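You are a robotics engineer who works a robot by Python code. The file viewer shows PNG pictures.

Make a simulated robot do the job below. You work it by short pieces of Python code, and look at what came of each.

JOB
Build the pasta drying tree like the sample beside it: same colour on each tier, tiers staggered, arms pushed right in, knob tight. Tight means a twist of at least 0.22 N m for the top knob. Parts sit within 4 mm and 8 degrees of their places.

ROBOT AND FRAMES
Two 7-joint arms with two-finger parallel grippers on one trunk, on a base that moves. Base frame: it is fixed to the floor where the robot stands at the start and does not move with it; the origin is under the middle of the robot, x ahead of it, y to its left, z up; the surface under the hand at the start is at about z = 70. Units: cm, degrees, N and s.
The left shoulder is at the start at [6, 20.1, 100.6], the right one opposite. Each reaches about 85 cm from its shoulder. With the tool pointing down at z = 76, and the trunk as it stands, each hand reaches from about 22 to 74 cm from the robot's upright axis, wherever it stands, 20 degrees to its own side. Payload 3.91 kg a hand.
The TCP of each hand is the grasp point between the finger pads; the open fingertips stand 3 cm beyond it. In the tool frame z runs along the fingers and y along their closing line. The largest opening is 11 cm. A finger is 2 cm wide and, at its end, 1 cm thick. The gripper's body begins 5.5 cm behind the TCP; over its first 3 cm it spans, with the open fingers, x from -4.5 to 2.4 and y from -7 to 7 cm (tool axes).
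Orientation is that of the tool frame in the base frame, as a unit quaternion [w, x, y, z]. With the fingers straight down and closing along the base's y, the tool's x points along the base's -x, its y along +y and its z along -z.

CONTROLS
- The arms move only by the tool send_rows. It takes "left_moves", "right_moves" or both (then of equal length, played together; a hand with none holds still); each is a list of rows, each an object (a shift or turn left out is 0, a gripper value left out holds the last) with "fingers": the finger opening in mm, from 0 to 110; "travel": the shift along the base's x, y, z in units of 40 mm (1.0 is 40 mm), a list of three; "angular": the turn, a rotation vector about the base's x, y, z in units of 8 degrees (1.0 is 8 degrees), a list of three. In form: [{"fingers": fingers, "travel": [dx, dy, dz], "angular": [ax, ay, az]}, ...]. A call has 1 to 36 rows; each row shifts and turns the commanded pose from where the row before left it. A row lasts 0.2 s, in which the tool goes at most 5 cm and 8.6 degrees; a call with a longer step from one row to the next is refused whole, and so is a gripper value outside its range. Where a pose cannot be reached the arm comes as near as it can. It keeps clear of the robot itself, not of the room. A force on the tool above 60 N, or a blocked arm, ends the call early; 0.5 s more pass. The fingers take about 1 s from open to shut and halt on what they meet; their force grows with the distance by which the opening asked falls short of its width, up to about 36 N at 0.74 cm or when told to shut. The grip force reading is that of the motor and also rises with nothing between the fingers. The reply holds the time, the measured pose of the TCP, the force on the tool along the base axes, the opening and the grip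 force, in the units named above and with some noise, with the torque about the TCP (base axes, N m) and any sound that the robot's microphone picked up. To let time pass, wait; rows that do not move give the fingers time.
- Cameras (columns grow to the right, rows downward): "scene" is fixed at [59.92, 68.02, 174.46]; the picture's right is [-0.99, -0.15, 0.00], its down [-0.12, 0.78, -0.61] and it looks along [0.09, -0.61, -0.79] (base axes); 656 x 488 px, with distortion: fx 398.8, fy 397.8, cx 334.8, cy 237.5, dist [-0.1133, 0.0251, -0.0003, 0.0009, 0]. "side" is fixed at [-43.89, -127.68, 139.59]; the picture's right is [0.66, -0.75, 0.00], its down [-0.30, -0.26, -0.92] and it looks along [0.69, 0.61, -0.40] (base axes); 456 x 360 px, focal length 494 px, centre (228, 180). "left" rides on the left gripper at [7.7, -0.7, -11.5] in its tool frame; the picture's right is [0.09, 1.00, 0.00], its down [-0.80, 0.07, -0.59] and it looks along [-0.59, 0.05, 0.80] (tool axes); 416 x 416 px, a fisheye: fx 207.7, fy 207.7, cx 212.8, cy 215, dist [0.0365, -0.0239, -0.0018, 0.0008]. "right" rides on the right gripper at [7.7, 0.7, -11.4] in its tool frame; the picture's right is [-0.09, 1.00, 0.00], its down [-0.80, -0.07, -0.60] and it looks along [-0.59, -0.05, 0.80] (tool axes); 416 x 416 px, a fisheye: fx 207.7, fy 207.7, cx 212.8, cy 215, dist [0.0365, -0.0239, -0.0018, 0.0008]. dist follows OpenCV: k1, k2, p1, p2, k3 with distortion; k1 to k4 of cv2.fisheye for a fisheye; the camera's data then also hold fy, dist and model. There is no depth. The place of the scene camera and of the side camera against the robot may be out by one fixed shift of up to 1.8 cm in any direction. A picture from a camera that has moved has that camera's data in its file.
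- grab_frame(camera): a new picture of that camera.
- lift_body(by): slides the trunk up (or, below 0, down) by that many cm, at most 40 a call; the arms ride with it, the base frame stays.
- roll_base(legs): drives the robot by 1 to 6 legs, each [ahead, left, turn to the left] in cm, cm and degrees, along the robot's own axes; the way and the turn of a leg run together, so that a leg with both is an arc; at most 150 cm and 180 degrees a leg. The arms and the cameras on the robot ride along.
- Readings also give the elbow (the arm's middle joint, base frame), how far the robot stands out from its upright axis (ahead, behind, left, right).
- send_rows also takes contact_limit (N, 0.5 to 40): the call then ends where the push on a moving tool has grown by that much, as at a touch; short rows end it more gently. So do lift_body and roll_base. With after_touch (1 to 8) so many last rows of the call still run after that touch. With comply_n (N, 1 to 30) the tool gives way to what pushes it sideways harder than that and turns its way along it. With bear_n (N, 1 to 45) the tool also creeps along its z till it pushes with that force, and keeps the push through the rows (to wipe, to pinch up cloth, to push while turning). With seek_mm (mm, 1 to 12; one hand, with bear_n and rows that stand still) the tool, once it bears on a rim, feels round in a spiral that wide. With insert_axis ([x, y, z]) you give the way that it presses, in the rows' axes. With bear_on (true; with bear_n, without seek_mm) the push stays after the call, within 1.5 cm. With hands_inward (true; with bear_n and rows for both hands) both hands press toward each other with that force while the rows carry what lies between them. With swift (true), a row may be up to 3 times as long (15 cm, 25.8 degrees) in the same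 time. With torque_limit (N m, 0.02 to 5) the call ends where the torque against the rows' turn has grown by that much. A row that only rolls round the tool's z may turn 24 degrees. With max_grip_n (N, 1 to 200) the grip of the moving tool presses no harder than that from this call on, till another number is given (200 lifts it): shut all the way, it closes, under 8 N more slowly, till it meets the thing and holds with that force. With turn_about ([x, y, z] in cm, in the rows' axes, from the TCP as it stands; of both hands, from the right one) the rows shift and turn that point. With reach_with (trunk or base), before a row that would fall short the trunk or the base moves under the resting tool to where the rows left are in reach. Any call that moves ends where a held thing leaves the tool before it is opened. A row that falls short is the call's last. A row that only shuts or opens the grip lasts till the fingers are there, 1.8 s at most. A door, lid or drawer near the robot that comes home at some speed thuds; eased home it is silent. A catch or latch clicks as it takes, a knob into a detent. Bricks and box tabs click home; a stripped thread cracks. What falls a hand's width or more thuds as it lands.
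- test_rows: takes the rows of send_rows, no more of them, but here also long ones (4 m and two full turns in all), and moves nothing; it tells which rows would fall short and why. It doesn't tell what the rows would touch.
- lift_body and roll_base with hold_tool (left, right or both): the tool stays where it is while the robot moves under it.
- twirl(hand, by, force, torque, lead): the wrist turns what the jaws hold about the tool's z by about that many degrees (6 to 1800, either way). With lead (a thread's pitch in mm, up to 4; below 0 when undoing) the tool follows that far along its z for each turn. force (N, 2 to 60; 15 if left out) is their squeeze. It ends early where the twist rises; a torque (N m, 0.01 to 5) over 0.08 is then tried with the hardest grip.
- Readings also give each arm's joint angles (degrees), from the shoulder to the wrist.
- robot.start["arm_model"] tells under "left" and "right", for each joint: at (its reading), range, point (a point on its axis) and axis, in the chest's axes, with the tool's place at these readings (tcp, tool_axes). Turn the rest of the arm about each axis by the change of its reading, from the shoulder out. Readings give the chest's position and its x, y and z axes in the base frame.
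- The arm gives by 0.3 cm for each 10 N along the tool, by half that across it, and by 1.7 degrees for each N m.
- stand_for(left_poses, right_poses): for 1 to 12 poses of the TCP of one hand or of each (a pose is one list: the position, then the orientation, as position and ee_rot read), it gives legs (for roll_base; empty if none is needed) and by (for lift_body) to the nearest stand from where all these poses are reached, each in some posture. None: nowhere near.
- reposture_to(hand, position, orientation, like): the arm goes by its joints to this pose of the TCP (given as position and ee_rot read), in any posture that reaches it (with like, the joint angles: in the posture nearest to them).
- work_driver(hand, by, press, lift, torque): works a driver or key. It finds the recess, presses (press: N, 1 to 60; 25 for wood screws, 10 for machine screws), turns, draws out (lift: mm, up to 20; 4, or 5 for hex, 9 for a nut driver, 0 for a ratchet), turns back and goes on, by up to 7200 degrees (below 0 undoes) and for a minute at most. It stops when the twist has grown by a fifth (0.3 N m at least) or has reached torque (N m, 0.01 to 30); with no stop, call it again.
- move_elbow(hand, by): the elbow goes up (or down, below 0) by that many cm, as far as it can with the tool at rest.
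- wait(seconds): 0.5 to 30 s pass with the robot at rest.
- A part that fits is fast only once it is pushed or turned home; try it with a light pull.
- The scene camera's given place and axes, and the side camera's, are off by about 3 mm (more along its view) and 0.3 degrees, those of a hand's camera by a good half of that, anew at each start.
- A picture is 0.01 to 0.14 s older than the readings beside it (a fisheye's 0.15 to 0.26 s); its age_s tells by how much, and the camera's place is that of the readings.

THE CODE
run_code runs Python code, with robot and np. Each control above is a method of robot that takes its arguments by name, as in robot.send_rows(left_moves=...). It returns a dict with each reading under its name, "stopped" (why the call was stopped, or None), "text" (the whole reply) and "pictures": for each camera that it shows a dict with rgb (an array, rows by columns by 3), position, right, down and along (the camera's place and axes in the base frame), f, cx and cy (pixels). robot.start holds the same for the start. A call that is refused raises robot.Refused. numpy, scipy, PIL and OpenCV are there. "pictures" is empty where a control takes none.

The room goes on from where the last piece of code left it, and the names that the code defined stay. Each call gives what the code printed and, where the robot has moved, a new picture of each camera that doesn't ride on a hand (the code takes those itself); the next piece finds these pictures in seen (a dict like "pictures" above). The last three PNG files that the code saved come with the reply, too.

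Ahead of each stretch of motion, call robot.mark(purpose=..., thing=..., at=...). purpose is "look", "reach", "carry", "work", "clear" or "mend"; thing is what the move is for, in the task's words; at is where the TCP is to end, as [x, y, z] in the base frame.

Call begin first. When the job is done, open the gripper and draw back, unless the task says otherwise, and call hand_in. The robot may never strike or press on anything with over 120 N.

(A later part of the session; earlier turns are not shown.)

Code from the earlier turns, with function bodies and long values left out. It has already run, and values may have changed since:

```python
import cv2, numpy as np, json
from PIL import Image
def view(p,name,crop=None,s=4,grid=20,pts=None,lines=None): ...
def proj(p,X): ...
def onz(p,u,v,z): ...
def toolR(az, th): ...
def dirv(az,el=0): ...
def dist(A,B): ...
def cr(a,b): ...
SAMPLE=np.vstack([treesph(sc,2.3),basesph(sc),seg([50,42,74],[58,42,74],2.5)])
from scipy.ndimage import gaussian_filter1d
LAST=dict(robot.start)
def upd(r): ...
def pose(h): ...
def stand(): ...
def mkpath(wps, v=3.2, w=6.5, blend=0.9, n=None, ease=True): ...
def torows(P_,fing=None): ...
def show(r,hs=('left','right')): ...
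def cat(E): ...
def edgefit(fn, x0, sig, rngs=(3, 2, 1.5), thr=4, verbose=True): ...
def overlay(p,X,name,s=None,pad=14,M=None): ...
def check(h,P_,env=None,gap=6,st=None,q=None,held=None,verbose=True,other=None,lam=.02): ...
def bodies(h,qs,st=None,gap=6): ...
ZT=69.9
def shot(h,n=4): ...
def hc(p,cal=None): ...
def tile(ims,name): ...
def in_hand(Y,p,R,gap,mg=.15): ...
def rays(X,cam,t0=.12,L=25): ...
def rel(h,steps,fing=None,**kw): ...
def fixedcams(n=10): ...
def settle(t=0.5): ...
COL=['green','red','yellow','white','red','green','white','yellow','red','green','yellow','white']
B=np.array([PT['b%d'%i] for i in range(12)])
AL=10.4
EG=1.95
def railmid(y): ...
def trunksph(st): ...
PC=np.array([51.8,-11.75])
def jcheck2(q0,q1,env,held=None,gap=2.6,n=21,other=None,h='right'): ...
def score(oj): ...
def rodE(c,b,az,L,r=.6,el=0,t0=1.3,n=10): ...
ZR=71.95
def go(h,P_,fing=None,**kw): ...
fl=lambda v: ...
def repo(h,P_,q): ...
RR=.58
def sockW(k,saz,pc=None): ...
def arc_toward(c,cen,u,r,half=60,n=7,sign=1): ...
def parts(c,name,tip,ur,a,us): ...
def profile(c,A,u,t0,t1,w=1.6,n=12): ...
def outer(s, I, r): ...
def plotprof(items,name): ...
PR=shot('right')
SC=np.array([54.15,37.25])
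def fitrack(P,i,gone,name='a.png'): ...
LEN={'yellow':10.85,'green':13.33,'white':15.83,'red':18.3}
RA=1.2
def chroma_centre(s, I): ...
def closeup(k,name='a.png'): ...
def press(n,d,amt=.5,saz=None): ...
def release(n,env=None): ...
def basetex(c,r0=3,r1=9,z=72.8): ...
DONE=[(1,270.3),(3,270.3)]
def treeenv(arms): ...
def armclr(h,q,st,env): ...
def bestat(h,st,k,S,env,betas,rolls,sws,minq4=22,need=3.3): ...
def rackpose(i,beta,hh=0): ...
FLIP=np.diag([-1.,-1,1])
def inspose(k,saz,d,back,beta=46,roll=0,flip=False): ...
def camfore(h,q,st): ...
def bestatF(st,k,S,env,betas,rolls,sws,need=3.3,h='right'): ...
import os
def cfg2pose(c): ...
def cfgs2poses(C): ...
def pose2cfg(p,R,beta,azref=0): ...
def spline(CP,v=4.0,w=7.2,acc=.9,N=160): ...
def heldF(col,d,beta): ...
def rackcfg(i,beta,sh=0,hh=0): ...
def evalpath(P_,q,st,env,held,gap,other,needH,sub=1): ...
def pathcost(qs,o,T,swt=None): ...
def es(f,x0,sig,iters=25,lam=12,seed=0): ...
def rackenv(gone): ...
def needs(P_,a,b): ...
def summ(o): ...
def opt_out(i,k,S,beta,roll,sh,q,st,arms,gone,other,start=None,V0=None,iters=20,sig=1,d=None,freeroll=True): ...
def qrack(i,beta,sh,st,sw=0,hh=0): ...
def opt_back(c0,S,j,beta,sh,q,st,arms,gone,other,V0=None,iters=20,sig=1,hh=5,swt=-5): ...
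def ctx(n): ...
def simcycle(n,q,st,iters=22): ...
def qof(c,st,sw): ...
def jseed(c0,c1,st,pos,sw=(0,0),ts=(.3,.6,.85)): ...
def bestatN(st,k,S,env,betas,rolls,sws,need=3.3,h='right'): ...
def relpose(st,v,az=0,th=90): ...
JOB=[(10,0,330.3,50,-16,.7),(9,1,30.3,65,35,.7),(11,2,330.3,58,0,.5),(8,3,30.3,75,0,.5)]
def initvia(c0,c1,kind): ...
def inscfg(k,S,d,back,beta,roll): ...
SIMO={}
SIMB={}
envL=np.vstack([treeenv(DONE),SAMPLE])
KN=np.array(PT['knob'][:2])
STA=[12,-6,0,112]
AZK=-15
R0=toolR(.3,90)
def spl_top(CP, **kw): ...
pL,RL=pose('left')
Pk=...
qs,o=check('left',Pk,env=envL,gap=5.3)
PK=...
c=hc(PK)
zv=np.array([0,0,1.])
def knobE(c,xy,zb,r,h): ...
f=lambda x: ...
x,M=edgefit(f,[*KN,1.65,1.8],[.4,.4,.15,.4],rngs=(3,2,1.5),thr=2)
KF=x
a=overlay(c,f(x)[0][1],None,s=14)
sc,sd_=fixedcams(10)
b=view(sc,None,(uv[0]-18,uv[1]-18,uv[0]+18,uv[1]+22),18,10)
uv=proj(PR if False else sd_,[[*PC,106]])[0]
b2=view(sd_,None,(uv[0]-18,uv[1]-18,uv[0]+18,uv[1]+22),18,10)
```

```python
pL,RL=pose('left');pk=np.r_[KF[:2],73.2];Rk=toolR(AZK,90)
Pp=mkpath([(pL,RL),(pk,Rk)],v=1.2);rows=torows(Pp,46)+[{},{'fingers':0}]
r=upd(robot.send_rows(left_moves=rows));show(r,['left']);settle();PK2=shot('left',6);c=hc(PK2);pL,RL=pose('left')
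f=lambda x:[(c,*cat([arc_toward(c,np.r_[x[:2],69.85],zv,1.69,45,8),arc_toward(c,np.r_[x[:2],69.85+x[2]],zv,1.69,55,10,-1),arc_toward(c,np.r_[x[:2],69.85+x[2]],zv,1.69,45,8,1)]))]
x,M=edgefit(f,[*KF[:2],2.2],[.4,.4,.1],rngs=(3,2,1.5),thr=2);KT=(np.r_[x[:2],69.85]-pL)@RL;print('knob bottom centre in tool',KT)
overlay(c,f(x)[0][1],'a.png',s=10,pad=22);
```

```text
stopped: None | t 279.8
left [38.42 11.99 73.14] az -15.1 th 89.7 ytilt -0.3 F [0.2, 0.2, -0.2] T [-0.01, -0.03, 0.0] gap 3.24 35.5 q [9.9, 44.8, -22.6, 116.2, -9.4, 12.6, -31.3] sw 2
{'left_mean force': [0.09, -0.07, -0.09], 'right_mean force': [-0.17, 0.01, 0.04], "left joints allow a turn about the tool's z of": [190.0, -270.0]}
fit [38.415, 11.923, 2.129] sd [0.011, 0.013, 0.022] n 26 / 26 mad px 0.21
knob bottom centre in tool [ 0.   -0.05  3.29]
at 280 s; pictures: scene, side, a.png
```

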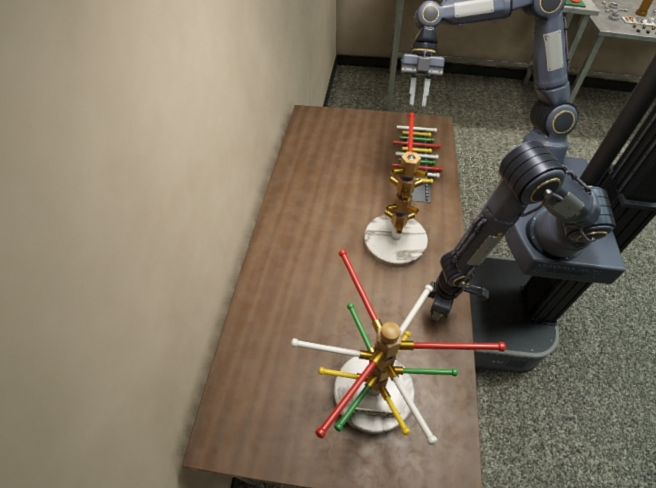

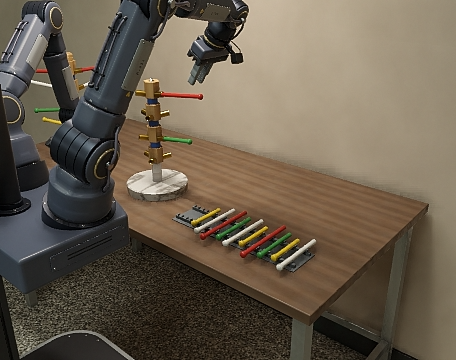

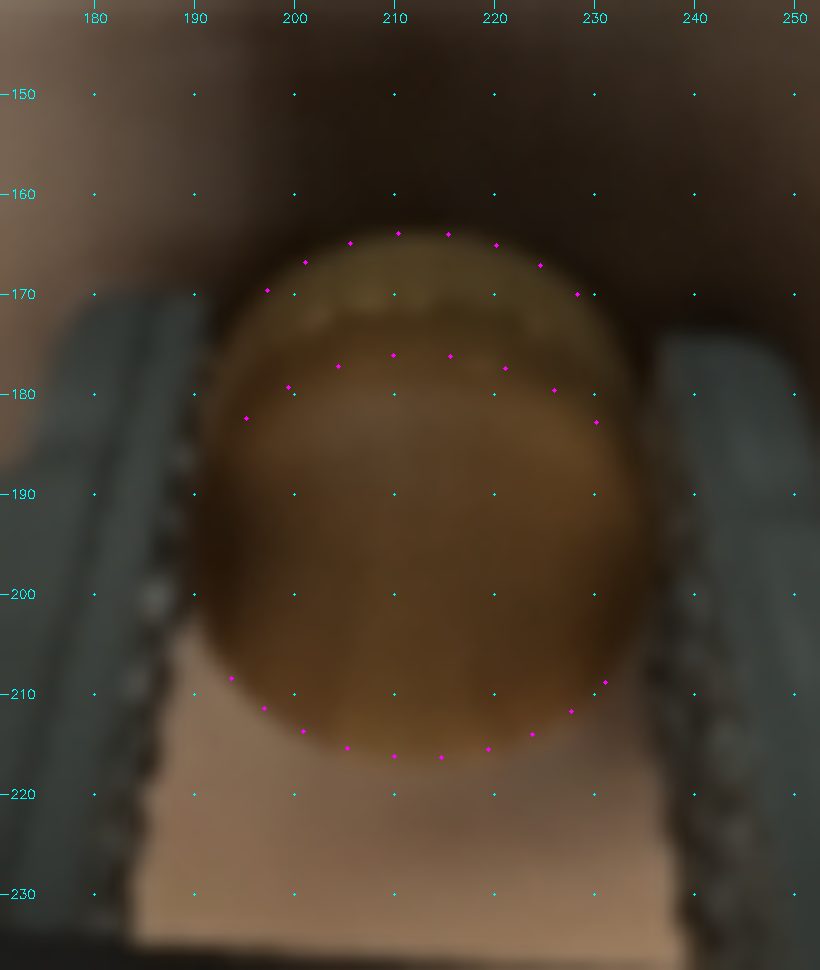

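```python
pL,RL=pose('left')
Pu=spl_top([[*pL,AZK],[*(pL+[0,0,4]),AZK],[*(KN+[-.2,-.5]),85,AZK],[*(KN+[-1.3,-4]),97,AZK],[40,7,106,AZK]]);Pu[0]=(pL,RL)
qs,o=check('left',Pu,env=envL,gap=3.3)
if o[:,:2].min()>3.5:
    robot.mark(purpose='carry',thing='knob',at=[40,7,106]);r=go('left',Pu)
    st=stand();qL_,qR_=LAST['left_joint angles'],LAST['right_joint angles'];envT=np.vstack([treeenv(DONE),SAMPLE])
    cl=[]
    for t in np.linspace(0,1,9):
        s_=[st[0]+(STA[0]-st[0])*t,st[1]+(STA[1]-st[1])*t,0,112];cl.append([dist(bodies('left',[qL_],s_,3.3)[0],envT),dist(bodies('right',[qR_],s_,2.3)[0],envT),dist(trunksph(s_),envT)])
    print(np.array(cl).min(0).round(1),st)
    if r['stopped'] is None and np.min(cl)>5:
        robot.mark(purpose='reach',thing='yellow arm',at=fl(cfg2pose(rackcfg(10,50,.7)[0])[0]))
        r=upd(robot.lift_body(by=float(112-st[3])));show(r)
        r=upd(robot.roll_base(legs=[[float(STA[0]-st[0]),float(STA[1]-st[1]),0]]));show(r);settle();print(stand(),LAST['robot x, y, heading'])
```

```text
left n 13 arm/hand/table/self/other/q6/lim [ 5.7  5.   0.1 14.6 14.3 12.6 31.7] at [3 5 0 7 0 0 6] sw [ 2. 23.] err 0.0 q [-26.   4. -27. 103. -19.  74. -11.]
stopped: None | t 283.2
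left [ 40.03   6.95 106.  ] az -15.1 th 90.1 ytilt 0.1 F [-0.3, -0.3, 0.6] T [0.01, 0.01, 0.04] gap 3.24 36.5 q [-24.6, 3.4, -25.8, 103.2, -19.5, 74.2, -10.8] sw 23
{"left joints allow a turn about the tool's z of": [160.0, -180.0]}
[11.5 10.8 14. ] [2.25, -21.81, np.float64(-0.005729577932209639), 103.12]
stopped: None | t 284.9
left [ 40.07   6.91 114.82] az -15.1 th 90.1 ytilt 0.1 F [-0.7, 0.0, -1.1] T [0.01, 0.01, 0.02] gap 3.24 36.4 q [-28.1, 3.5, -29.6, 103.2, -19.2, 74.1, -11.1] sw 23
right [ 51.1  -32.86 119.74] az 90.4 th 56.5 ytilt 0.1 F [0.7, 0.4, 1.3] T [0.02, 0.01, 0.01] gap 2.27 0.1 q [-10.8, 22.5, -3.0, 80.3, 14.9, 76.0, -85.8] sw -22
stopped: None | t 286.7
left [ 49.86  22.83 114.8 ] az -15.1 th 90.1 ytilt 0.1 F [0.1, 0.2, -0.6] T [-0.04, 0.01, 0.0] gap 3.24 35.6 q [-28.1, 3.4, -29.5, 103.2, -19.3, 74.2, -11.1] sw 23
right [ 61.02 -17.   119.81] az 90.4 th 56.5 ytilt 0.1 F [1.3, -1.2, -0.5] T [-0.01, 0.02, 0.0] gap 2.27 0.1 q [-10.9, 22.5, -3.0, 80.2, 14.9, 76.0, -85.8] sw -22
[11.97, -5.94, np.float64(-0.017188733338262707), 111.99] [12.02, -5.75, 0.0]
at 287 s; pictures: scene, side
```

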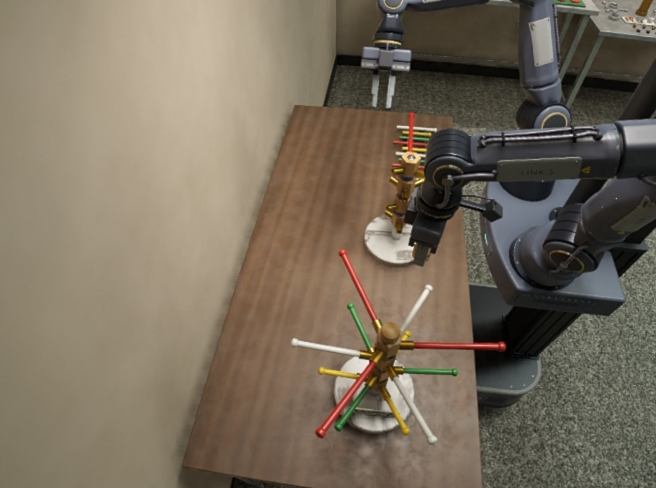

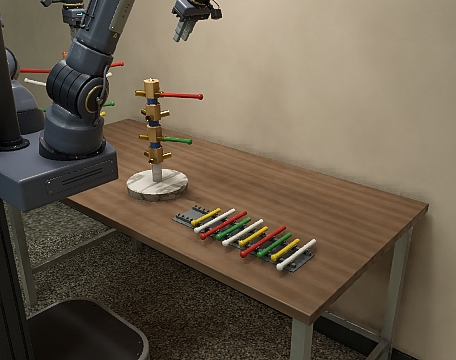

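```python
ST=stand();LB=LBC=bodies('left',[LAST['left_joint angles']],ST,3.3)[0]
pR,RR_=pose('right');c0=pose2cfg(pR,RR_,123.5,-90);print(c0.round(1));c1=rackcfg(10,50,.7,5.5)[0];up=np.r_[0,0,1,0,0,0,0]
env=np.vstack([treeenv(DONE),SAMPLE,rackenv([0,1])])
def ev0(x):
    V=x.reshape(3,7);P_,T=spline([c0,*V,c1+3.5*up,c1]);qs,o=evalpath(P_,LAST['right_joint angles'],ST,env,None,2.3,LB,needs(P_,(5,0),(2.6,.4)));return P_,T,qs,o
V=np.array([c0+(c1-c0)*t for t in(.25,.5,.8)]);V[:,:3]=[[60,-32,118],[56,-50,108],[48,-63,92]]
x,c=es(lambda x:pathcost(*ev0(x)[2:],ev0(x)[1],-5),V.ravel(),[3,3,3,8,5,6,8]*3,14);P_,T,qs,o=ev0(x);print(c,T,summ(o));print(qs[::3].round().astype(int));print(np.array([p for p,R in P_])[::3].round())
print(robot.test_rows(right_moves=torows(P_))['text'])
```

```text
[ 60.8 -15.9 118.3 -89.6   0.    0.1 123.5]
37.03361592934086 22.07232063178555 ({'arm': 15.8, 'hand+': 1.1, 'self': 23.8, 'other': 14.3, 'q6': 29.2, 'lim': 0.0, 'cam': 4.3, 'q2': 21.8, 'q4': 76.2}, 'sw', [-22.0, -100.0], 'err 0.14')
[[ -11   22   -3   80   15   76  -86]
 [  -7   25   -4   77   11   82  -94]
 [  -1   26   -7   78   -1   82 -114]
 [   7   22   -9   90  -11   64 -136]
 [  22   25   -8   96  -11   45 -166]
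 [  53   33   17   95  -29   34 -172]
 [  98   55   59   96  -70   31 -172]
 [ 115   88   87   90  -85   45 -172]]
[[ 61. -17. 120.]
 [ 61. -21. 118.]
 [ 60. -30. 113.]
 [ 59. -40. 107.]
 [ 57. -48.  99.]
 [ 54. -56.  92.]
 [ 49. -63.  85.]
 [ 44. -67.  81.]]
right hand would fall short: row 17, 18, 19, 20, 21, 22 (row 17: joint 7 at its end (1 is at the shoulder); short by 0.9 cm and 2.0 degrees; another posture of the arm reaches the last pose; with reach_with the robot looks for a place from which the rows are in reach)
at 287 s; pictures: scene, side
```

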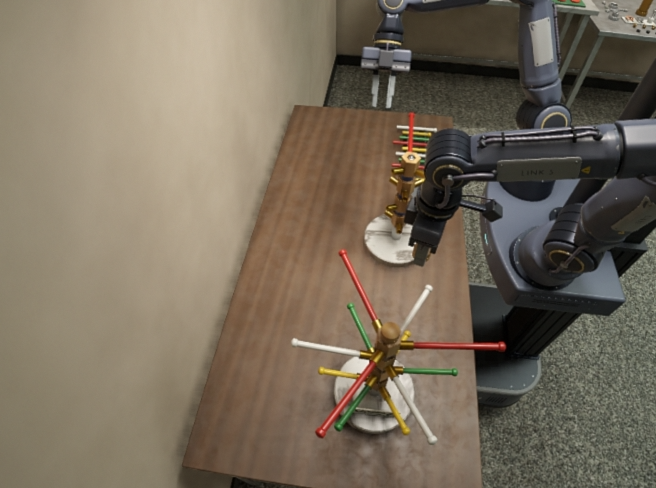

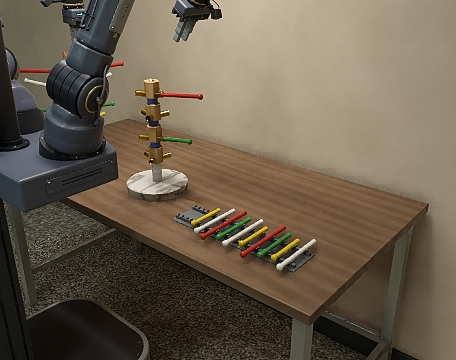

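```python
Pt=cfg2pose(rackcfg(10,50,.7,6.5)[0]);q1=qrack(10,50,.7,ST,-5,6.5);o=jcheck2(LAST['right_joint angles'],q1,env,None,2.3,21,LB);print(q1.round(),o[:,:5].min(0).round(1),o[:,:5].argmin(0));print(o[::2,5:].round(1))
if score(o)>3.2:
    robot.mark(purpose='reach',thing='yellow arm',at=fl(cfg2pose(rackcfg(10,50,.7)[0])[0]))
    repo('right',Pt,q1);settle();P0=shot('right');view(P0,'b.png',None,2,20);print(fitrack(P0,10,[0,1]))
```

```text
[73. 49. -1. 88. 73. 36. 38.] [17.1  4.7  7.2 25.7 14.3] [ 8 20 20 20  0]
[[ 60.6 -17.  120.1]
 [ 63.2 -20.5 116.7]
 [ 65.2 -24.7 113.2]
 [ 66.6 -29.6 109.5]
 [ 67.2 -35.  105.5]
 [ 66.7 -40.9 101.4]
 [ 64.9 -47.   97.1]
 [ 61.7 -53.1  92.7]
 [ 57.1 -58.7  88.3]
 [ 51.2 -63.7  84. ]
 [ 43.9 -67.5  79.9]]
stopped: None | t 291.2
right [ 44.03 -67.56  79.98] az -178.7 th 130.1 ytilt -0.3 F [0.1, -0.5, 0.5] T [0.01, 0.04, 0.03] gap 2.27 0.0 q [73.1, 48.7, -1.3, 88.9, 72.9, 36.1, 38.2] sw -5
fit [0.251, 0.026, 1.492, -0.027, 0.044, 0.003] sd [0.072, 0.08, 0.117, 0.073, 0.072, 0.073] n 44 / 60 mad px 0.11
(np.float64(0.295737804169673), np.float64(1.4922564230742603))
at 292 s; pictures: scene, side, b.png, a.png
```

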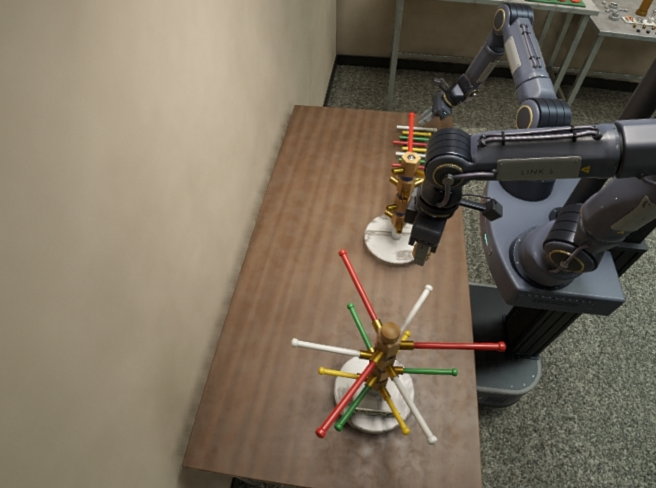

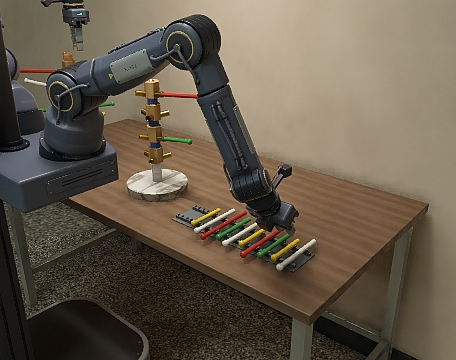

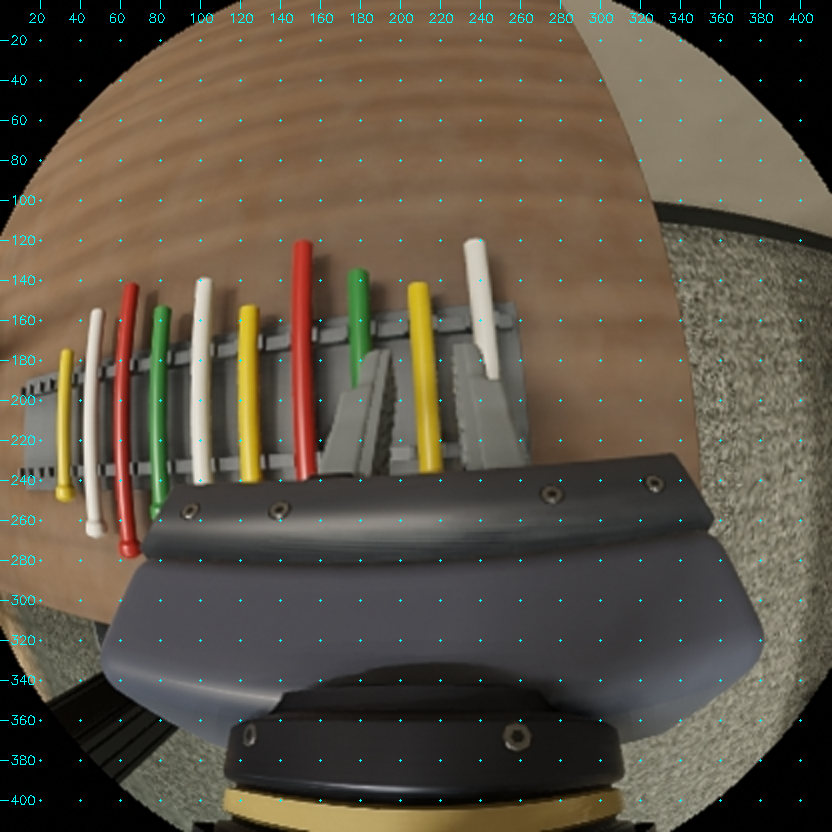

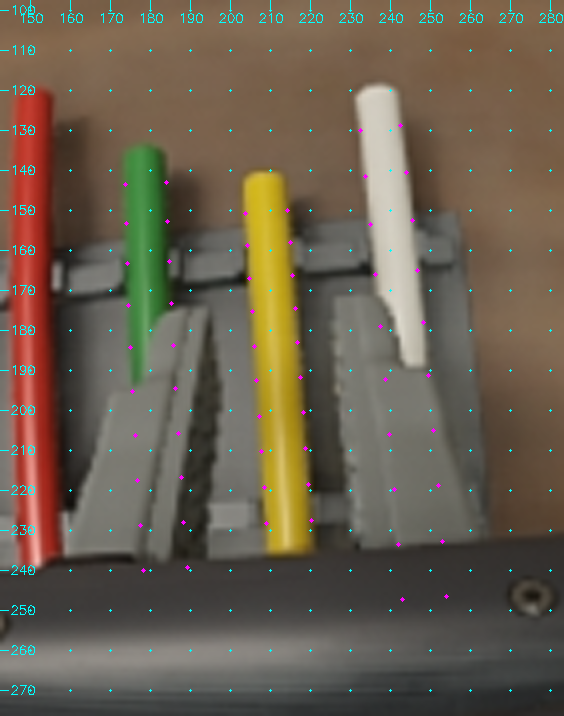

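```python
c=hc(P0)
for px in[(222,156.6),(222,164),(202,221.5),(202,229),(224,219.5),(224,227.5)]:
    X=onz(c,*px,71.37);print(px,X.round(2),'rel mid %.2f'%(X[0]-railmid(X[1])))
def tipx(c,i,dy):
    u=-dirv(RA);t0=B[i]*[1,1,0]+[0,dy,ZR]-LEN[COL[i]]*u
    f=lambda x:[(c,*arc_toward(c,t0-x[0]*u,u,RR-.04,45,5,-1 if (c['position']-t0)@u<0 else 1))]
    x,M=edgefit(f,[0],[.4],rngs=(4,2.5,1.5),verbose=False);return x[0]
print([(i,round(tipx(c,i,.28),2)) for i in(7,8,9,10,11)])
```

```text
(222, 156.6) [ 50.48 -68.41  71.37] rel mid 4.60
(222, 164) [ 49.6  -68.36  71.37] rel mid 3.72
(202, 221.5) [ 43.33 -65.88  71.37] rel mid -2.50
(202, 229) [ 42.52 -65.84  71.37] rel mid -3.31
(224, 219.5) [ 43.43 -68.26  71.37] rel mid -2.45
(224, 227.5) [ 42.57 -68.22  71.37] rel mid -3.31
[(7, np.float64(0.28)), (8, np.float64(0.22)), (9, np.float64(0.19)), (10, np.float64(0.33)), (11, np.float64(0.25))]
at 292 s; pictures: none, as the robot has not moved
```

```python
def pickF(i,beta,sh,dy,flip=True):
    c_,d0=rackcfg(i,beta,sh);c_[1]+=dy;pg,Rg=cfg2pose(c_)
    if not flip: Rg=Rg@FLIP
    robot.mark(purpose='reach',thing=COL[i]+' arm',at=fl(pg))
    Pp=mkpath([pose('right'),(pg+[0,0,3.0],Rg),(pg,Rg)],v=1.3)
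    r=upd(robot.send_rows(right_moves=torows(Pp,23)+[{},{'fingers':0}]));show(r,['right'])
    pG,RG=pose('right');d=LEN[COL[i]]-((pG+EG*RG[:,2])-B[i])@dirv(RA);print('d %.2f'%d,'miss',(pG-pg).round(2))
    return r['stopped'] is None and abs(LAST['right_finger_gap']-1.02)<.12 and np.linalg.norm(LAST['right_wrist_force'])<6,d
def planF(n,d,iters=20,V0=None):
    i,k,S,beta,roll,sh=JOB[n];arms,gone=ctx(n);c0=pose2cfg(*pose('right'),beta)
    Ro=opt_out(i,k,S,beta,SIMO[n]['roll'],sh,LAST['right_joint angles'],stand(),arms,gone,LB,start=c0,V0=SIMO[n]['V'] if V0 is None else V0,iters=iters,sig=.6,d=d)
    print('cost %.1f T %.1f roll %.0f'%(Ro['cost'],Ro['T'],Ro['roll']),summ(Ro['o']));print(np.array([p for p,R in Ro['P']])[::3].round().tolist())
    rows=torows(Ro['P']+[cfg2pose(inscfg(k,S,d,b,beta,Ro['roll'])) for b in(3,.3)])
    print(robot.test_rows(right_moves=rows[:36])['text']);return Ro
ok,dd=pickF(10,50,.35,.2);dd+=.2
settle();PG=shot('right');view(PG,'a.png',(150,110,280,250),6,10)
if ok: RO=planF(0,dd)
```

```text
stopped: None | t 294.5
right [ 44.21 -67.28  73.39] az -178.9 th 129.8 ytilt 0.3 F [0.7, -0.2, 0.1] T [0.03, -0.04, 0.0] gap 1.07 36.1 q [74.7, 58.8, 0.9, 82.8, 76.6, 33.5, 31.6] sw -7
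{'left_mean force': [-0.03, -0.02, 0.03], 'right_mean force': [0.04, -0.19, 0.34], "right joints allow a turn about the tool's z of": [140.0, -300.0]}
d 6.28 miss [-0.05  0.02 -0.05]
cost 26.8 T 26.4 roll -18 ({'arm': 6.0, 'hand+': -0.0, 'self': 22.6, 'other': 14.5, 'q6': 33.4, 'lim': 22.8, 'cam': 2.5, 'q2': 45.6, 'q4': 41.6}, 'sw', [-7.0, -12.0], 'err 0.00')
[[44.0, -67.0, 73.0], [45.0, -67.0, 78.0], [50.0, -68.0, 86.0], [56.0, -66.0, 92.0], [61.0, -58.0, 95.0], [62.0, -47.0, 93.0], [63.0, -37.0, 89.0], [65.0, -29.0, 87.0], [67.0, -22.0, 86.0], [65.0, -19.0, 85.0]]
every row is in reach
at 295 s; pictures: scene, side, a.png
```

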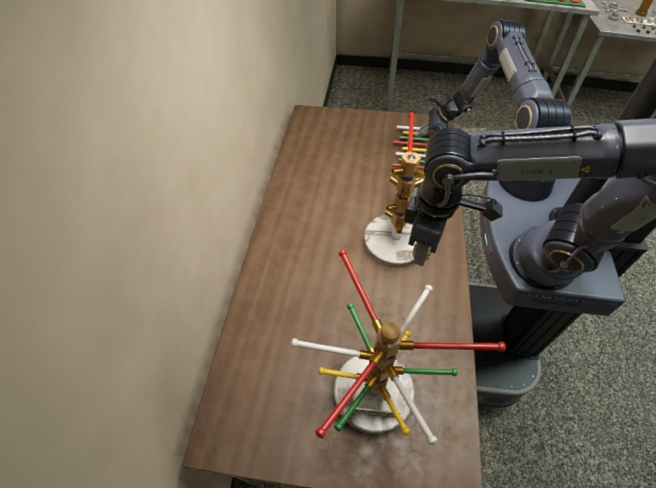

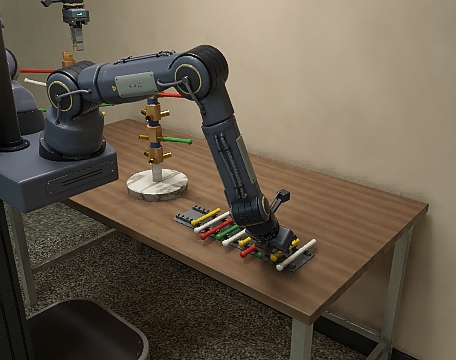

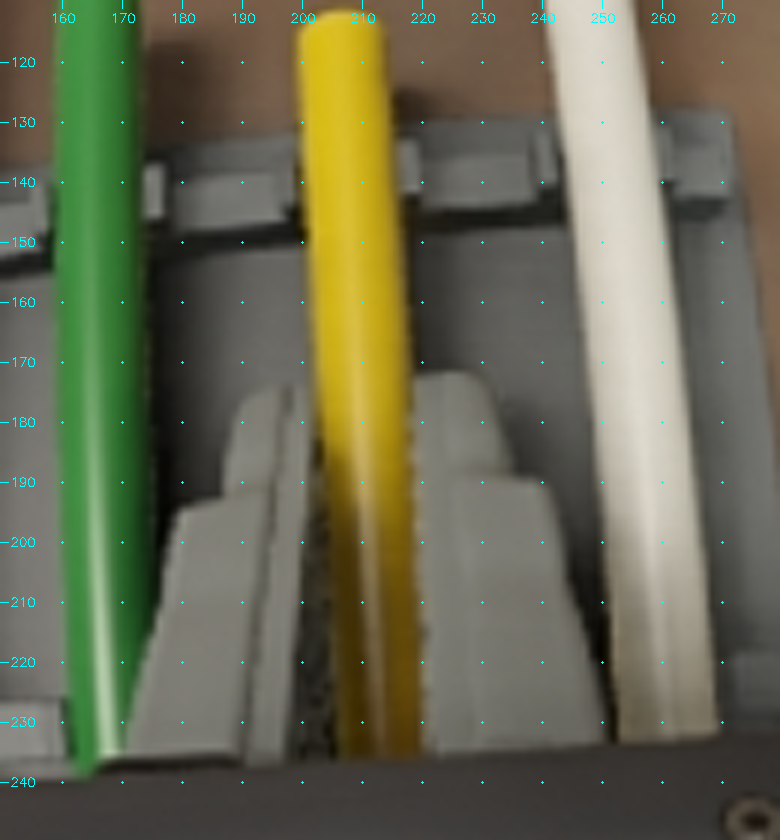

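```python
def rodWF(p,R,d,beta,flip=True):
    u=-R@np.array([(1 if flip else -1)*np.sin(np.radians(beta)),0,np.cos(np.radians(beta))]);return p+EG*R[:,2]-d*u,u
def carryF(n,RO):
    i,k,S,beta,roll,sh=JOB[n]
    robot.mark(purpose='carry',thing=COL[i]+' arm',at=fl(cfg2pose(inscfg(k,S,RO['d'],.3,beta,RO['roll']))[0]))
    r=go('right',RO['P']);print('pred q',RO['qs'][len(RO['P'])-1].round());settle();return r
def lookF(n,d,flip=True,name='a.png'):
    global PR,sc,sd_
    i,k,S,beta,roll,sh=JOB[n];PR=shot('right',6);sc,sd_=fixedcams(8);tip,ur=rodWF(*pose('right'),d,beta,flip);a,us,m=sockW(k,S);e=tip-a
    print('nominal back %.2f off'%(e@us),(e-us*(e@us)).round(2),'angle %.1f'%np.degrees(np.arccos(ur@us)));ims=[]
    for c,nm,pad in((hc(PR),'left',25),(sd_,'left',12),(sc,'left',12)):
        X=np.vstack([e[0] for e in parts(c,nm,tip,ur,a,us)]);uv=proj(c,X);w=np.ptp(uv,axis=0)+2*pad
        ims.append(overlay(c,X,None,s=int(min(14,620/w[0],900/w[1])),pad=pad))
    tile(ims,name)
r=carryF(0,RO);lookF(0,dd)
```

```text
stopped: None | t 301.3
right [ 65.38 -19.05  84.95] az -33.4 th 119.1 ytilt -17.8 F [0.5, -0.1, 0.0] T [-0.02, 0.0, 0.0] gap 1.06 35.7 q [-5.9, 78.9, -9.3, 46.3, -4.3, 89.7, 46.6] sw -11
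{"right joints allow a turn about the tool's z of": [140.0, -230.0]}
pred q [-6. 80. -9. 45. -5. 90. 47.]
nominal back 6.03 off [-0.02 -0.03  0.04] angle 0.3
at 302 s; pictures: scene, side, a.png
```

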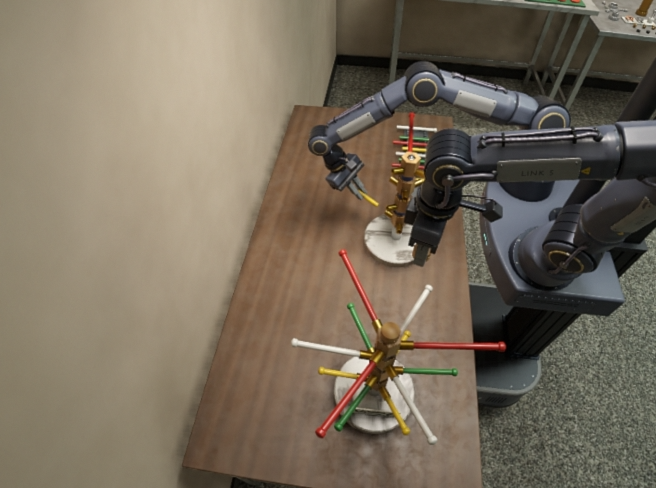

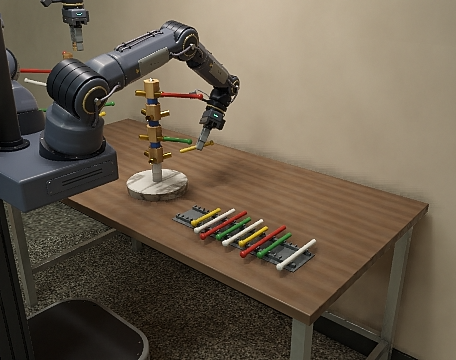

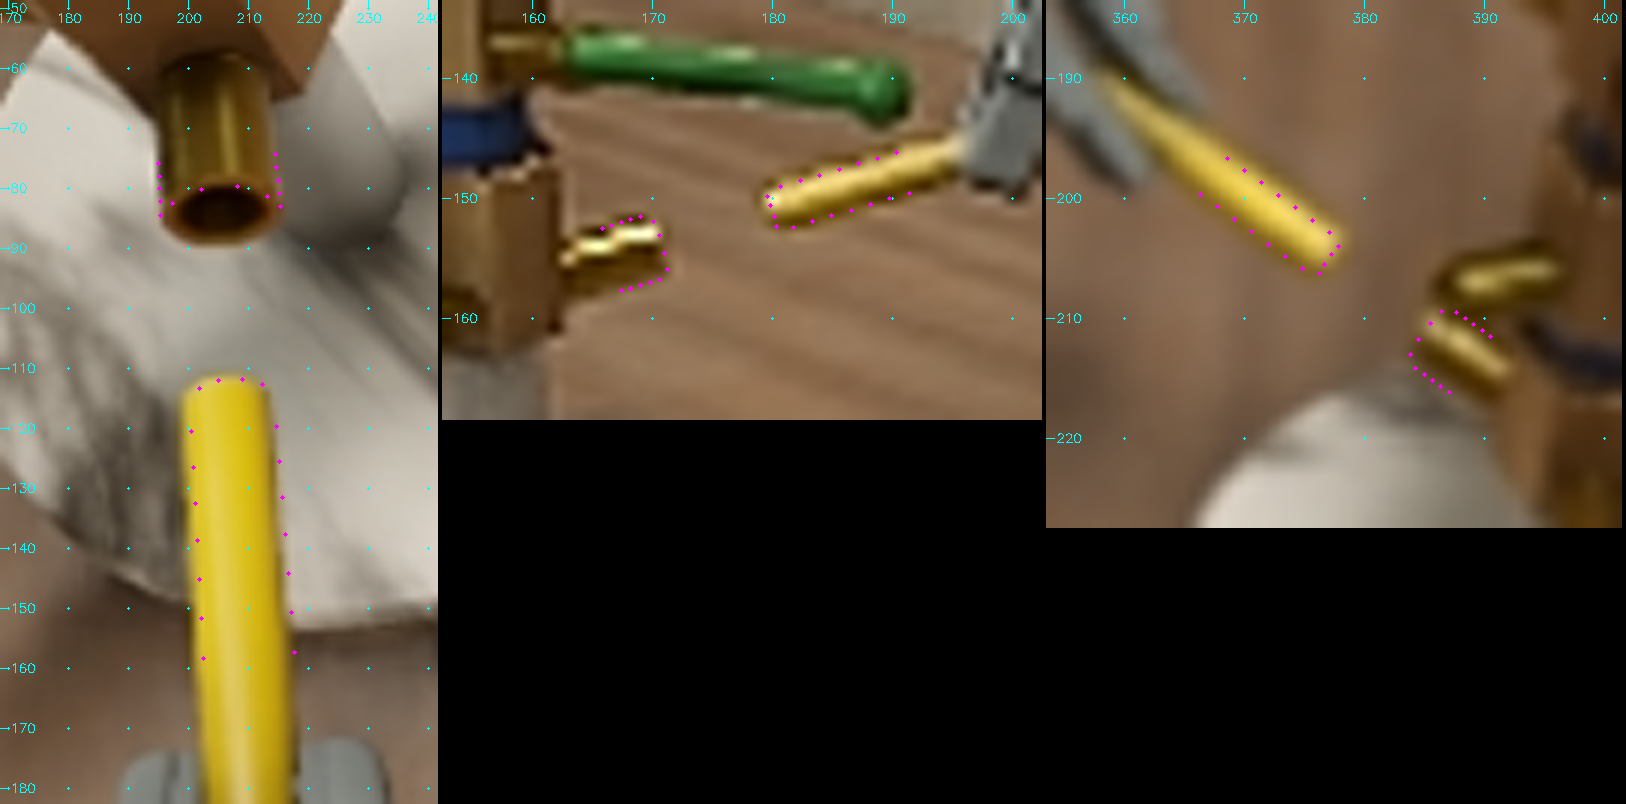

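```python
def offs(n,d,flip=True,use=('right','side','scene'),name='b.png'):
    i,k,S,beta,roll,sh=JOB[n];tip,ur=rodWF(*pose('right'),d,beta,flip);a,us,m=sockW(k,S);e0=tip-a;e0=e0-us*(e0@us)
    side=dirv(S+90);up=cr(us,side);up*=np.sign(up[2]);A=[np.array([1,0])/.15,np.array([0,1])/.15];b=[0,0];items=[]
    for c,nm,sg in((hc(PR),'right',.04),(sd_,'side',.11),(sc,'scene',.11)):
        if nm not in use: continue
        s,I,n1=profile(c,tip,ur,.5,2.0);cr_,rr=(chroma_centre(s,I) if COL[i] in('green','red') else outer(s,I,RR));items.append((s,I,cr_,rr,nm+' rod'))
        s,I,n2=profile(c,a,us,1.3,2.3);cs,rs=outer(s,I,.885);items.append((s,I,cs,rs,nm+' sock'))
        print(nm,'dir (side,up)',np.round([n1@side,n1@up],2),'rod %.2f sock %.2f'%(cr_,cs));A.append(np.array([n1@side,n1@up])/sg);b.append((cr_-cs)/sg)
    x=np.linalg.lstsq(np.array(A),np.array(b),rcond=None)[0];tot=x+[e0@side,e0@up];print('nominal',np.round([e0@side,e0@up],2),'total offset (side,up)',tot.round(2))
    plotprof(items,name);im=np.array(Image.open(name));W=im.shape[1]
    if W>1900: Image.fromarray(cv2.resize(im,(1900,int(im.shape[0]*1900/W)))).save(name)
    return tot
tot=offs(0,dd)
```

```text
right dir (side,up) [ 0.93 -0.36] rod -0.10 sock -0.03
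code99:9: RuntimeWarning: invalid value encountered in log
  L=np.log(I+12);ch=L-L.mean(1,keepdims=True);gc=np.linalg.norm(np.gradient(gaussian_filter1d(ch,1.5,axis=0),axis=0),axis=1)
side dir (side,up) [0.38 0.92] rod 0.02 sock -0.60
scene dir (side,up) [ 0.8 -0.6] rod -0.02 sock 0.01
nominal [-0.03  0.04] total offset (side,up) [0.06 0.41]
at 302 s; pictures: b.png
```

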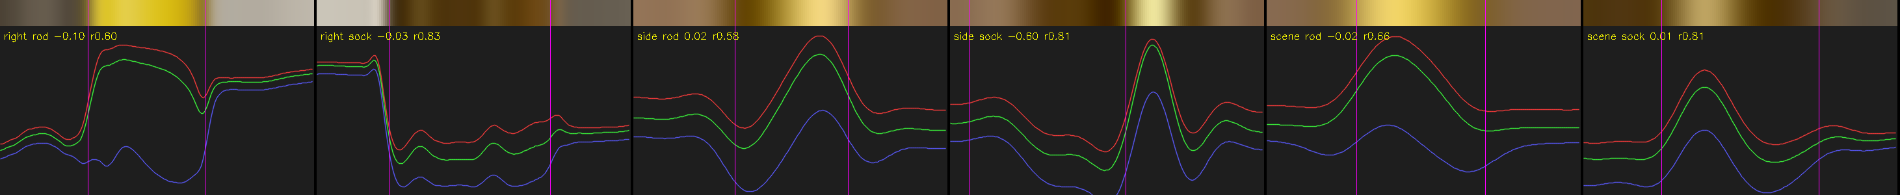

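```python
def outer(s,I,r):
    I=np.clip(I,0,255);bg=max(I[:8].max(),I[-8:].max());J=np.minimum(I,bg*1.0+8)
    g=np.linalg.norm(np.gradient(gaussian_filter1d(J,1.5,axis=0),axis=0),axis=1)
    L=np.log(I+20);ch=L-L.mean(1,keepdims=True);gc=np.linalg.norm(np.gradient(gaussian_filter1d(ch,1.5,axis=0),axis=0),axis=1)
    G=g/g.max()+gc/gc.max();best=None
    for rr in np.arange(r-.04,r+.13,.02):
        cs=np.arange(-.5,.501,.01);sc_=np.sqrt(np.interp(cs-rr,s,G)*np.interp(cs+rr,s,G))*np.exp(-.5*(cs/.5)**2);k=sc_.argmax()
        if best is None or sc_[k]>best[0]:best=(sc_[k],cs[k],rr)
    return best[1],best[2]
def stateF(n,d,flip=True):
    i,k,S,beta,roll,sh=JOB[n];tip,ur=rodWF(*pose('right'),d,beta,flip);a,us,m=sockW(k,S);e=tip-a;side=dirv(S+90);up=cr(us,side);up*=np.sign(up[2]);F=np.array(LAST['right_wrist_force'])
    print('back %.2f side %.2f up %.2f | F along %.1f side %.1f up %.1f'%(e@us,e@side,e@up,F@us,F@side,F@up));return e@us,F@us
def insertF(n,d,ex,ez,flip=True,lim=5.5):
    i,k,S,beta,roll,sh=JOB[n];a,us,m=sockW(k,S);tip,ur=rodWF(*pose('right'),d,beta,flip);back=(tip-a)@us
    side=dirv(S+90);up=cr(us,side);up*=np.sign(up[2]);corr=ex*side+ez*up
    robot.mark(purpose='carry',thing=COL[i]+' arm',at=fl(pose('right')[0]-us*(back-.3)))
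    far=back-3.3;nf=max(int(np.ceil(far/.5)),1);S_=[far/nf]*nf+[.4,.3,.3,.3,.4,.4,.35,.25,.2,.2,.15,.15,.15,.15]
    r=rel('right',[list(-us*s+corr/min(nf,5)*(j<min(nf,5))) for j,s in enumerate(S_)],contact_limit=lim)
    for k_ in [k_ for k_ in LAST if k_.startswith('stopped in')]: del LAST[k_]
    return stateF(n,d,flip)
def pressF(n,d,amt=.4,flip=True):
    i,k,S,beta,roll,sh=JOB[n];a,us,m=sockW(k,S)
    robot.mark(purpose='work',thing=COL[i]+' arm',at=fl(pose('right')[0]))
    r=rel('right',[list(-us*amt/2)]*2+[[0,0,0]]*2);return stateF(n,d,flip)
def closeF(n,name='a.png'):
    global PR,sc,sd_
    i,k,S,beta,roll,sh=JOB[n];a,us,m=sockW(k,S);PR=shot('right',4);sc,sd_=fixedcams(6);X=[m,a+(LEN[COL[i]]+.45)*us];ims=[view(PR,None,(140,60,280,240),4,20)]
    for c in(sd_,sc):
        uv=proj(c,X);lo=uv.min(0)-18;hi=uv.max(0)+18;ims.append(view(c,None,(*lo,*hi),int(min(10,650/(hi[0]-lo[0]))),10,pts=uv))
    tile(ims,name)
b0,F0=insertF(0,dd,.08,0)
if b0<.7: print(pressF(0,dd))
closeF(0)
```

```text
stopped: stopped in row 19 (right hand): the force on the tool changed by as much as was asked; the commanded pose now lies on the row's line, as far along as the tool got | t 306.1
right [ 60.38 -16.01  83.93] az -33.3 th 118.9 ytilt -17.7 F [1.3, -0.3, -2.0] T [-0.06, -0.08, 0.05] gap 1.06 36.4 q [-9.7, 73.9, -8.7, 62.9, -3.3, 78.6, 50.3] sw -12
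{"right joints allow a turn about the tool's z of": [150.0, -250.0], 'stopped in row 19 (right hand)': "the force on the tool changed by as much as was asked; the commanded pose now lies on the row's line, as far along as the tool got"}
back 0.09 side 0.11 up 0.05 | F along 0.9 side 0.4 up -2.2
stopped: None | t 307.0
right [ 60.36 -16.01  83.94] az -33.5 th 118.7 ytilt -17.7 F [7.0, -2.4, 0.1] T [-0.04, -0.08, 0.03] gap 1.06 36.4 q [-9.8, 73.7, -8.7, 63.3, -3.4, 78.2, 50.4] sw -12
{'left_mean force': [-0.25, 0.03, -0.36], 'right_mean force': [7.32, -4.12, 0.74], "right joints allow a turn about the tool's z of": [150.0, -250.0]}
back 0.09 side 0.12 up 0.03 | F along 7.2 side 1.4 up -1.2
(np.float64(0.08506536470146056), np.float64(7.168145775250403))
at 307 s; pictures: scene, side, a.png
```

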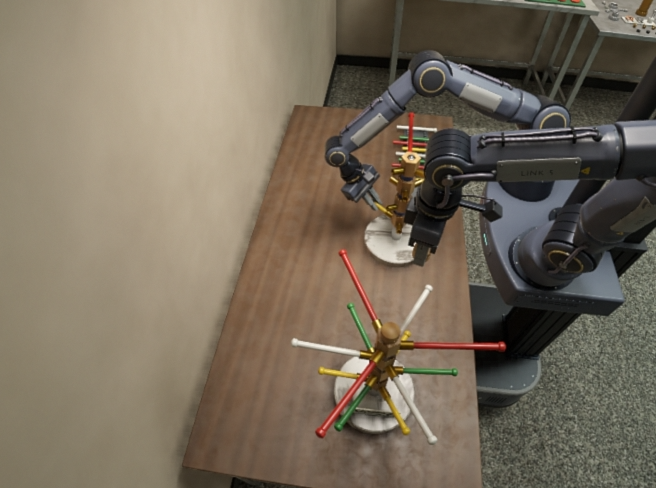

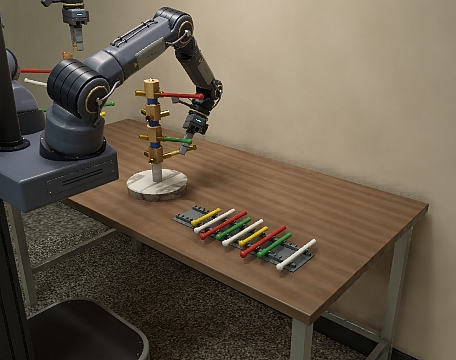

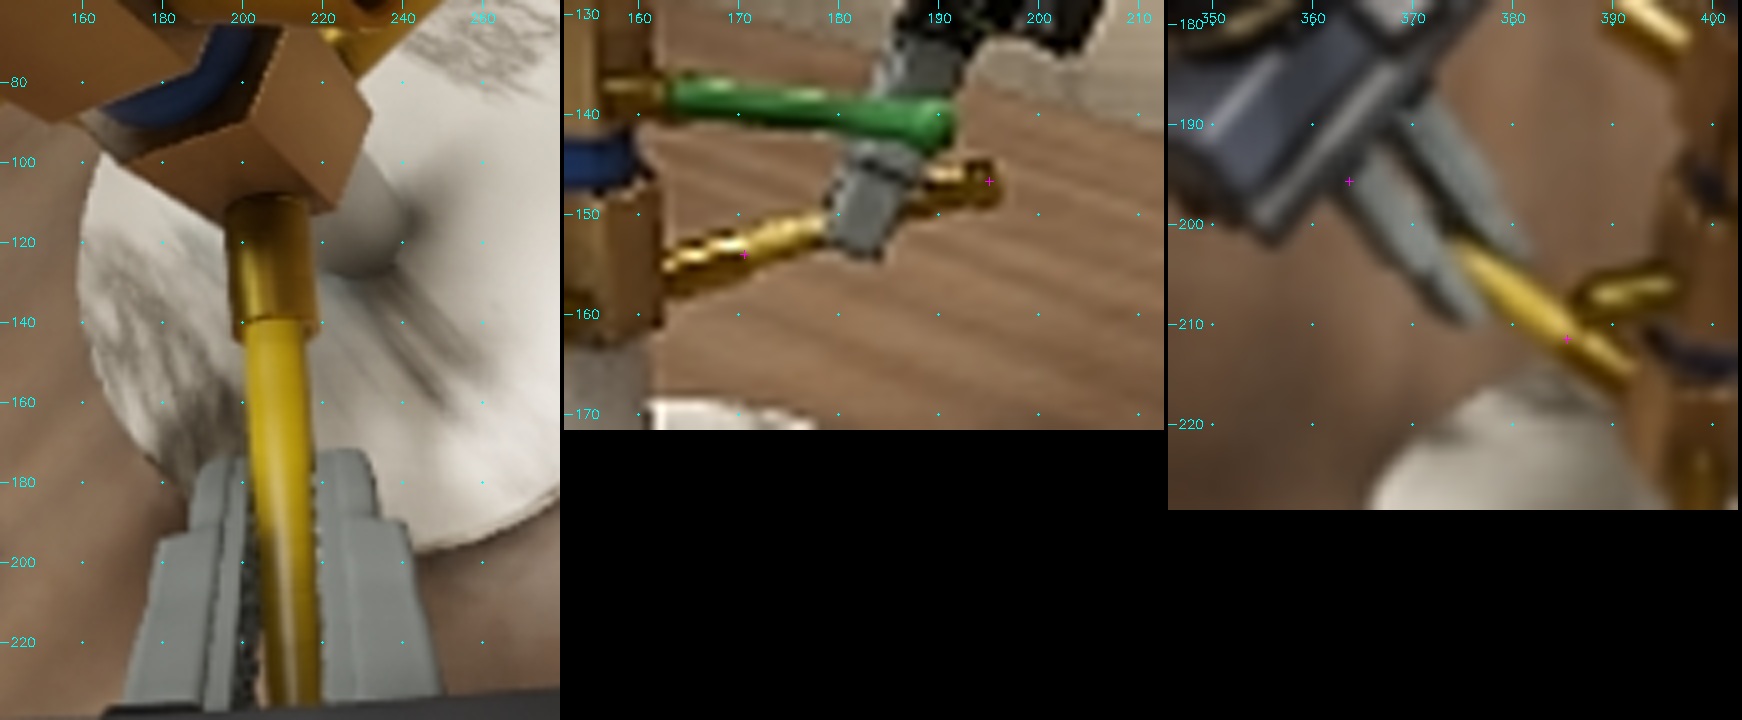

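```python
JOB[1]=(9,1,30.3,65,24,.4);JOB[2]=(11,2,330.3,58,0,0.2);JOB[3]=(8,3,30.3,75,-9,.4)
def backF(n,iters=18,amt=.35,need=True):
    i,k,S,beta,roll,sh=JOB[n];j=JOB[n+1];arms,gone=ctx(n+1);c0=pose2cfg(*pose('right'),beta,(S-180)%360)
    Rb=opt_back(c0,S,j[0],j[3],j[5],LAST['right_joint angles'],stand(),arms,gone,LB,V0=SIMB[n]['V'],iters=iters,sig=.8)
    print('cost %.1f T %.1f'%(Rb['cost'],Rb['T']),summ(Rb['o']));print(np.array([p for p,R in Rb['P']])[::3].round().tolist())
    rows=torows(Rb['P']);u=dirv(S,AL)
    for r_ in rows[:2]: r_['travel']=fl(np.array(r_['travel'])+u*amt/8)
    Rb['rows']=rows;t=robot.test_rows(right_moves=rows[:36])['text'];print(t);m=Rb['o'][:,:9].min(0)
    Rb['ok']=t.startswith('every row') and len(rows)<=36 and m[0]>5 and m[1]>-.7 and m[2]>3 and m[4]>17;return Rb
def dobackF(n,Rb):
    i=JOB[n][0];robot.mark(purpose='clear',thing=COL[i]+' arm',at=fl(Rb['P'][3][0]))
    if len(Rb['rows'])<36:
        r=upd(robot.send_rows(right_moves=[{'fingers':23}]))
    else: r=upd(robot.send_rows(right_moves=[{'fingers':23}]))
    print('open gap',LAST['right_finger_gap'])
    j=JOB[n+1];robot.mark(purpose='reach',thing=COL[j[0]]+' arm',at=fl(cfg2pose(rackcfg(j[0],j[3],j[5])[0])[0]))
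    r=upd(robot.send_rows(right_moves=Rb['rows']));show(r,['right']);print('pred',Rb['qs'][-1].round(),Rb['P'][-1][0].round(2));settle();return r
def fitrackF(i,gone,name='a.png'):
    global P0
    P0=shot('right');c=hc(P0);pt,Rt=pose('right');js=[j for j in(i-2,i-1,i,i+1,i+2) if 0<=j<12 and j not in gone];oks={}
    def f(x):
        E=[]
        for n_,j in enumerate(js):
            b=np.array([B[j][0],B[j][1]+x[0]+x[3+n_],ZR+x[1]]);b[1]+=(b[0]-45)*np.tan(np.radians(x[2]-RA));X,T=rodE(c,b,x[2],LEN[COL[j]]-.2,RR,n=14)
            if j not in oks: oks[j]=~in_hand(rays(X,c['position']),pt,Rt,2.3,.25).any(1)&(proj(c,X)[:,1]<230)&(proj(c,X)[:,1]>20)
            if oks[j].sum()>2:E.append((c,X[oks[j]],T[oks[j]]))
        return E
    x,M=edgefit(f,[0,0,RA]+[0]*len(js),[.4,.08,1]+[.12]*len(js),rngs=(5,3,2,1.5))
    overlay(c,np.vstack([e[1] for e in f(x)]),name,s=4,pad=25);return x[0]+x[3+js.index(i)]
RB=backF(0)
if RB['ok']:
    dobackF(0,RB);dy=fitrackF(9,ctx(1)[1]);print('dy',dy,'tip',tipx(hc(P0),9,dy))
```

```text
cost 28.1 T 26.1 ({'arm': 7.3, 'hand+': -0.2, 'self': 24.2, 'other': 14.3, 'q6': 24.3, 'lim': 31.6, 'cam': 3.4, 'q2': 31.5, 'q4': 60.0}, 'sw', [-12.0, -1.0], 'err 0.00')
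[[60.0, -16.0, 84.0], [62.0, -16.0, 88.0], [63.0, -19.0, 97.0], [62.0, -26.0, 102.0], [61.0, -36.0, 103.0], [58.0, -47.0, 102.0], [55.0, -56.0, 96.0], [50.0, -61.0, 89.0], [46.0, -64.0, 82.0], [45.0, -64.0, 79.0]]
every row is in reach
open gap 2.27
stopped: None | t 315.4
right [ 44.61 -64.16  78.64] az -178.2 th 115.3 ytilt -0.1 F [-0.7, -0.5, 0.5] T [0.03, -0.04, 0.02] gap 2.27 0.0 q [59.2, 46.8, -10.2, 93.5, 64.2, 25.0, 53.1] sw -1
{"right joints allow a turn about the tool's z of": [120.0, -330.0]}
pred [ 60.  47. -10.  93.  63.  24.  54.] [ 44.57 -64.06  78.72]
fit [0.261, -0.389, 1.21, 0.117, 0.1, -0.317, -0.071] sd [0.103, 0.175, 0.086, 0.122, 0.11, 0.103, 0.116] n 94 / 95 mad px 0.21
dy -0.05652133108467067 tip 0.06856511858372803
at 316 s; pictures: scene, side, a.png
```

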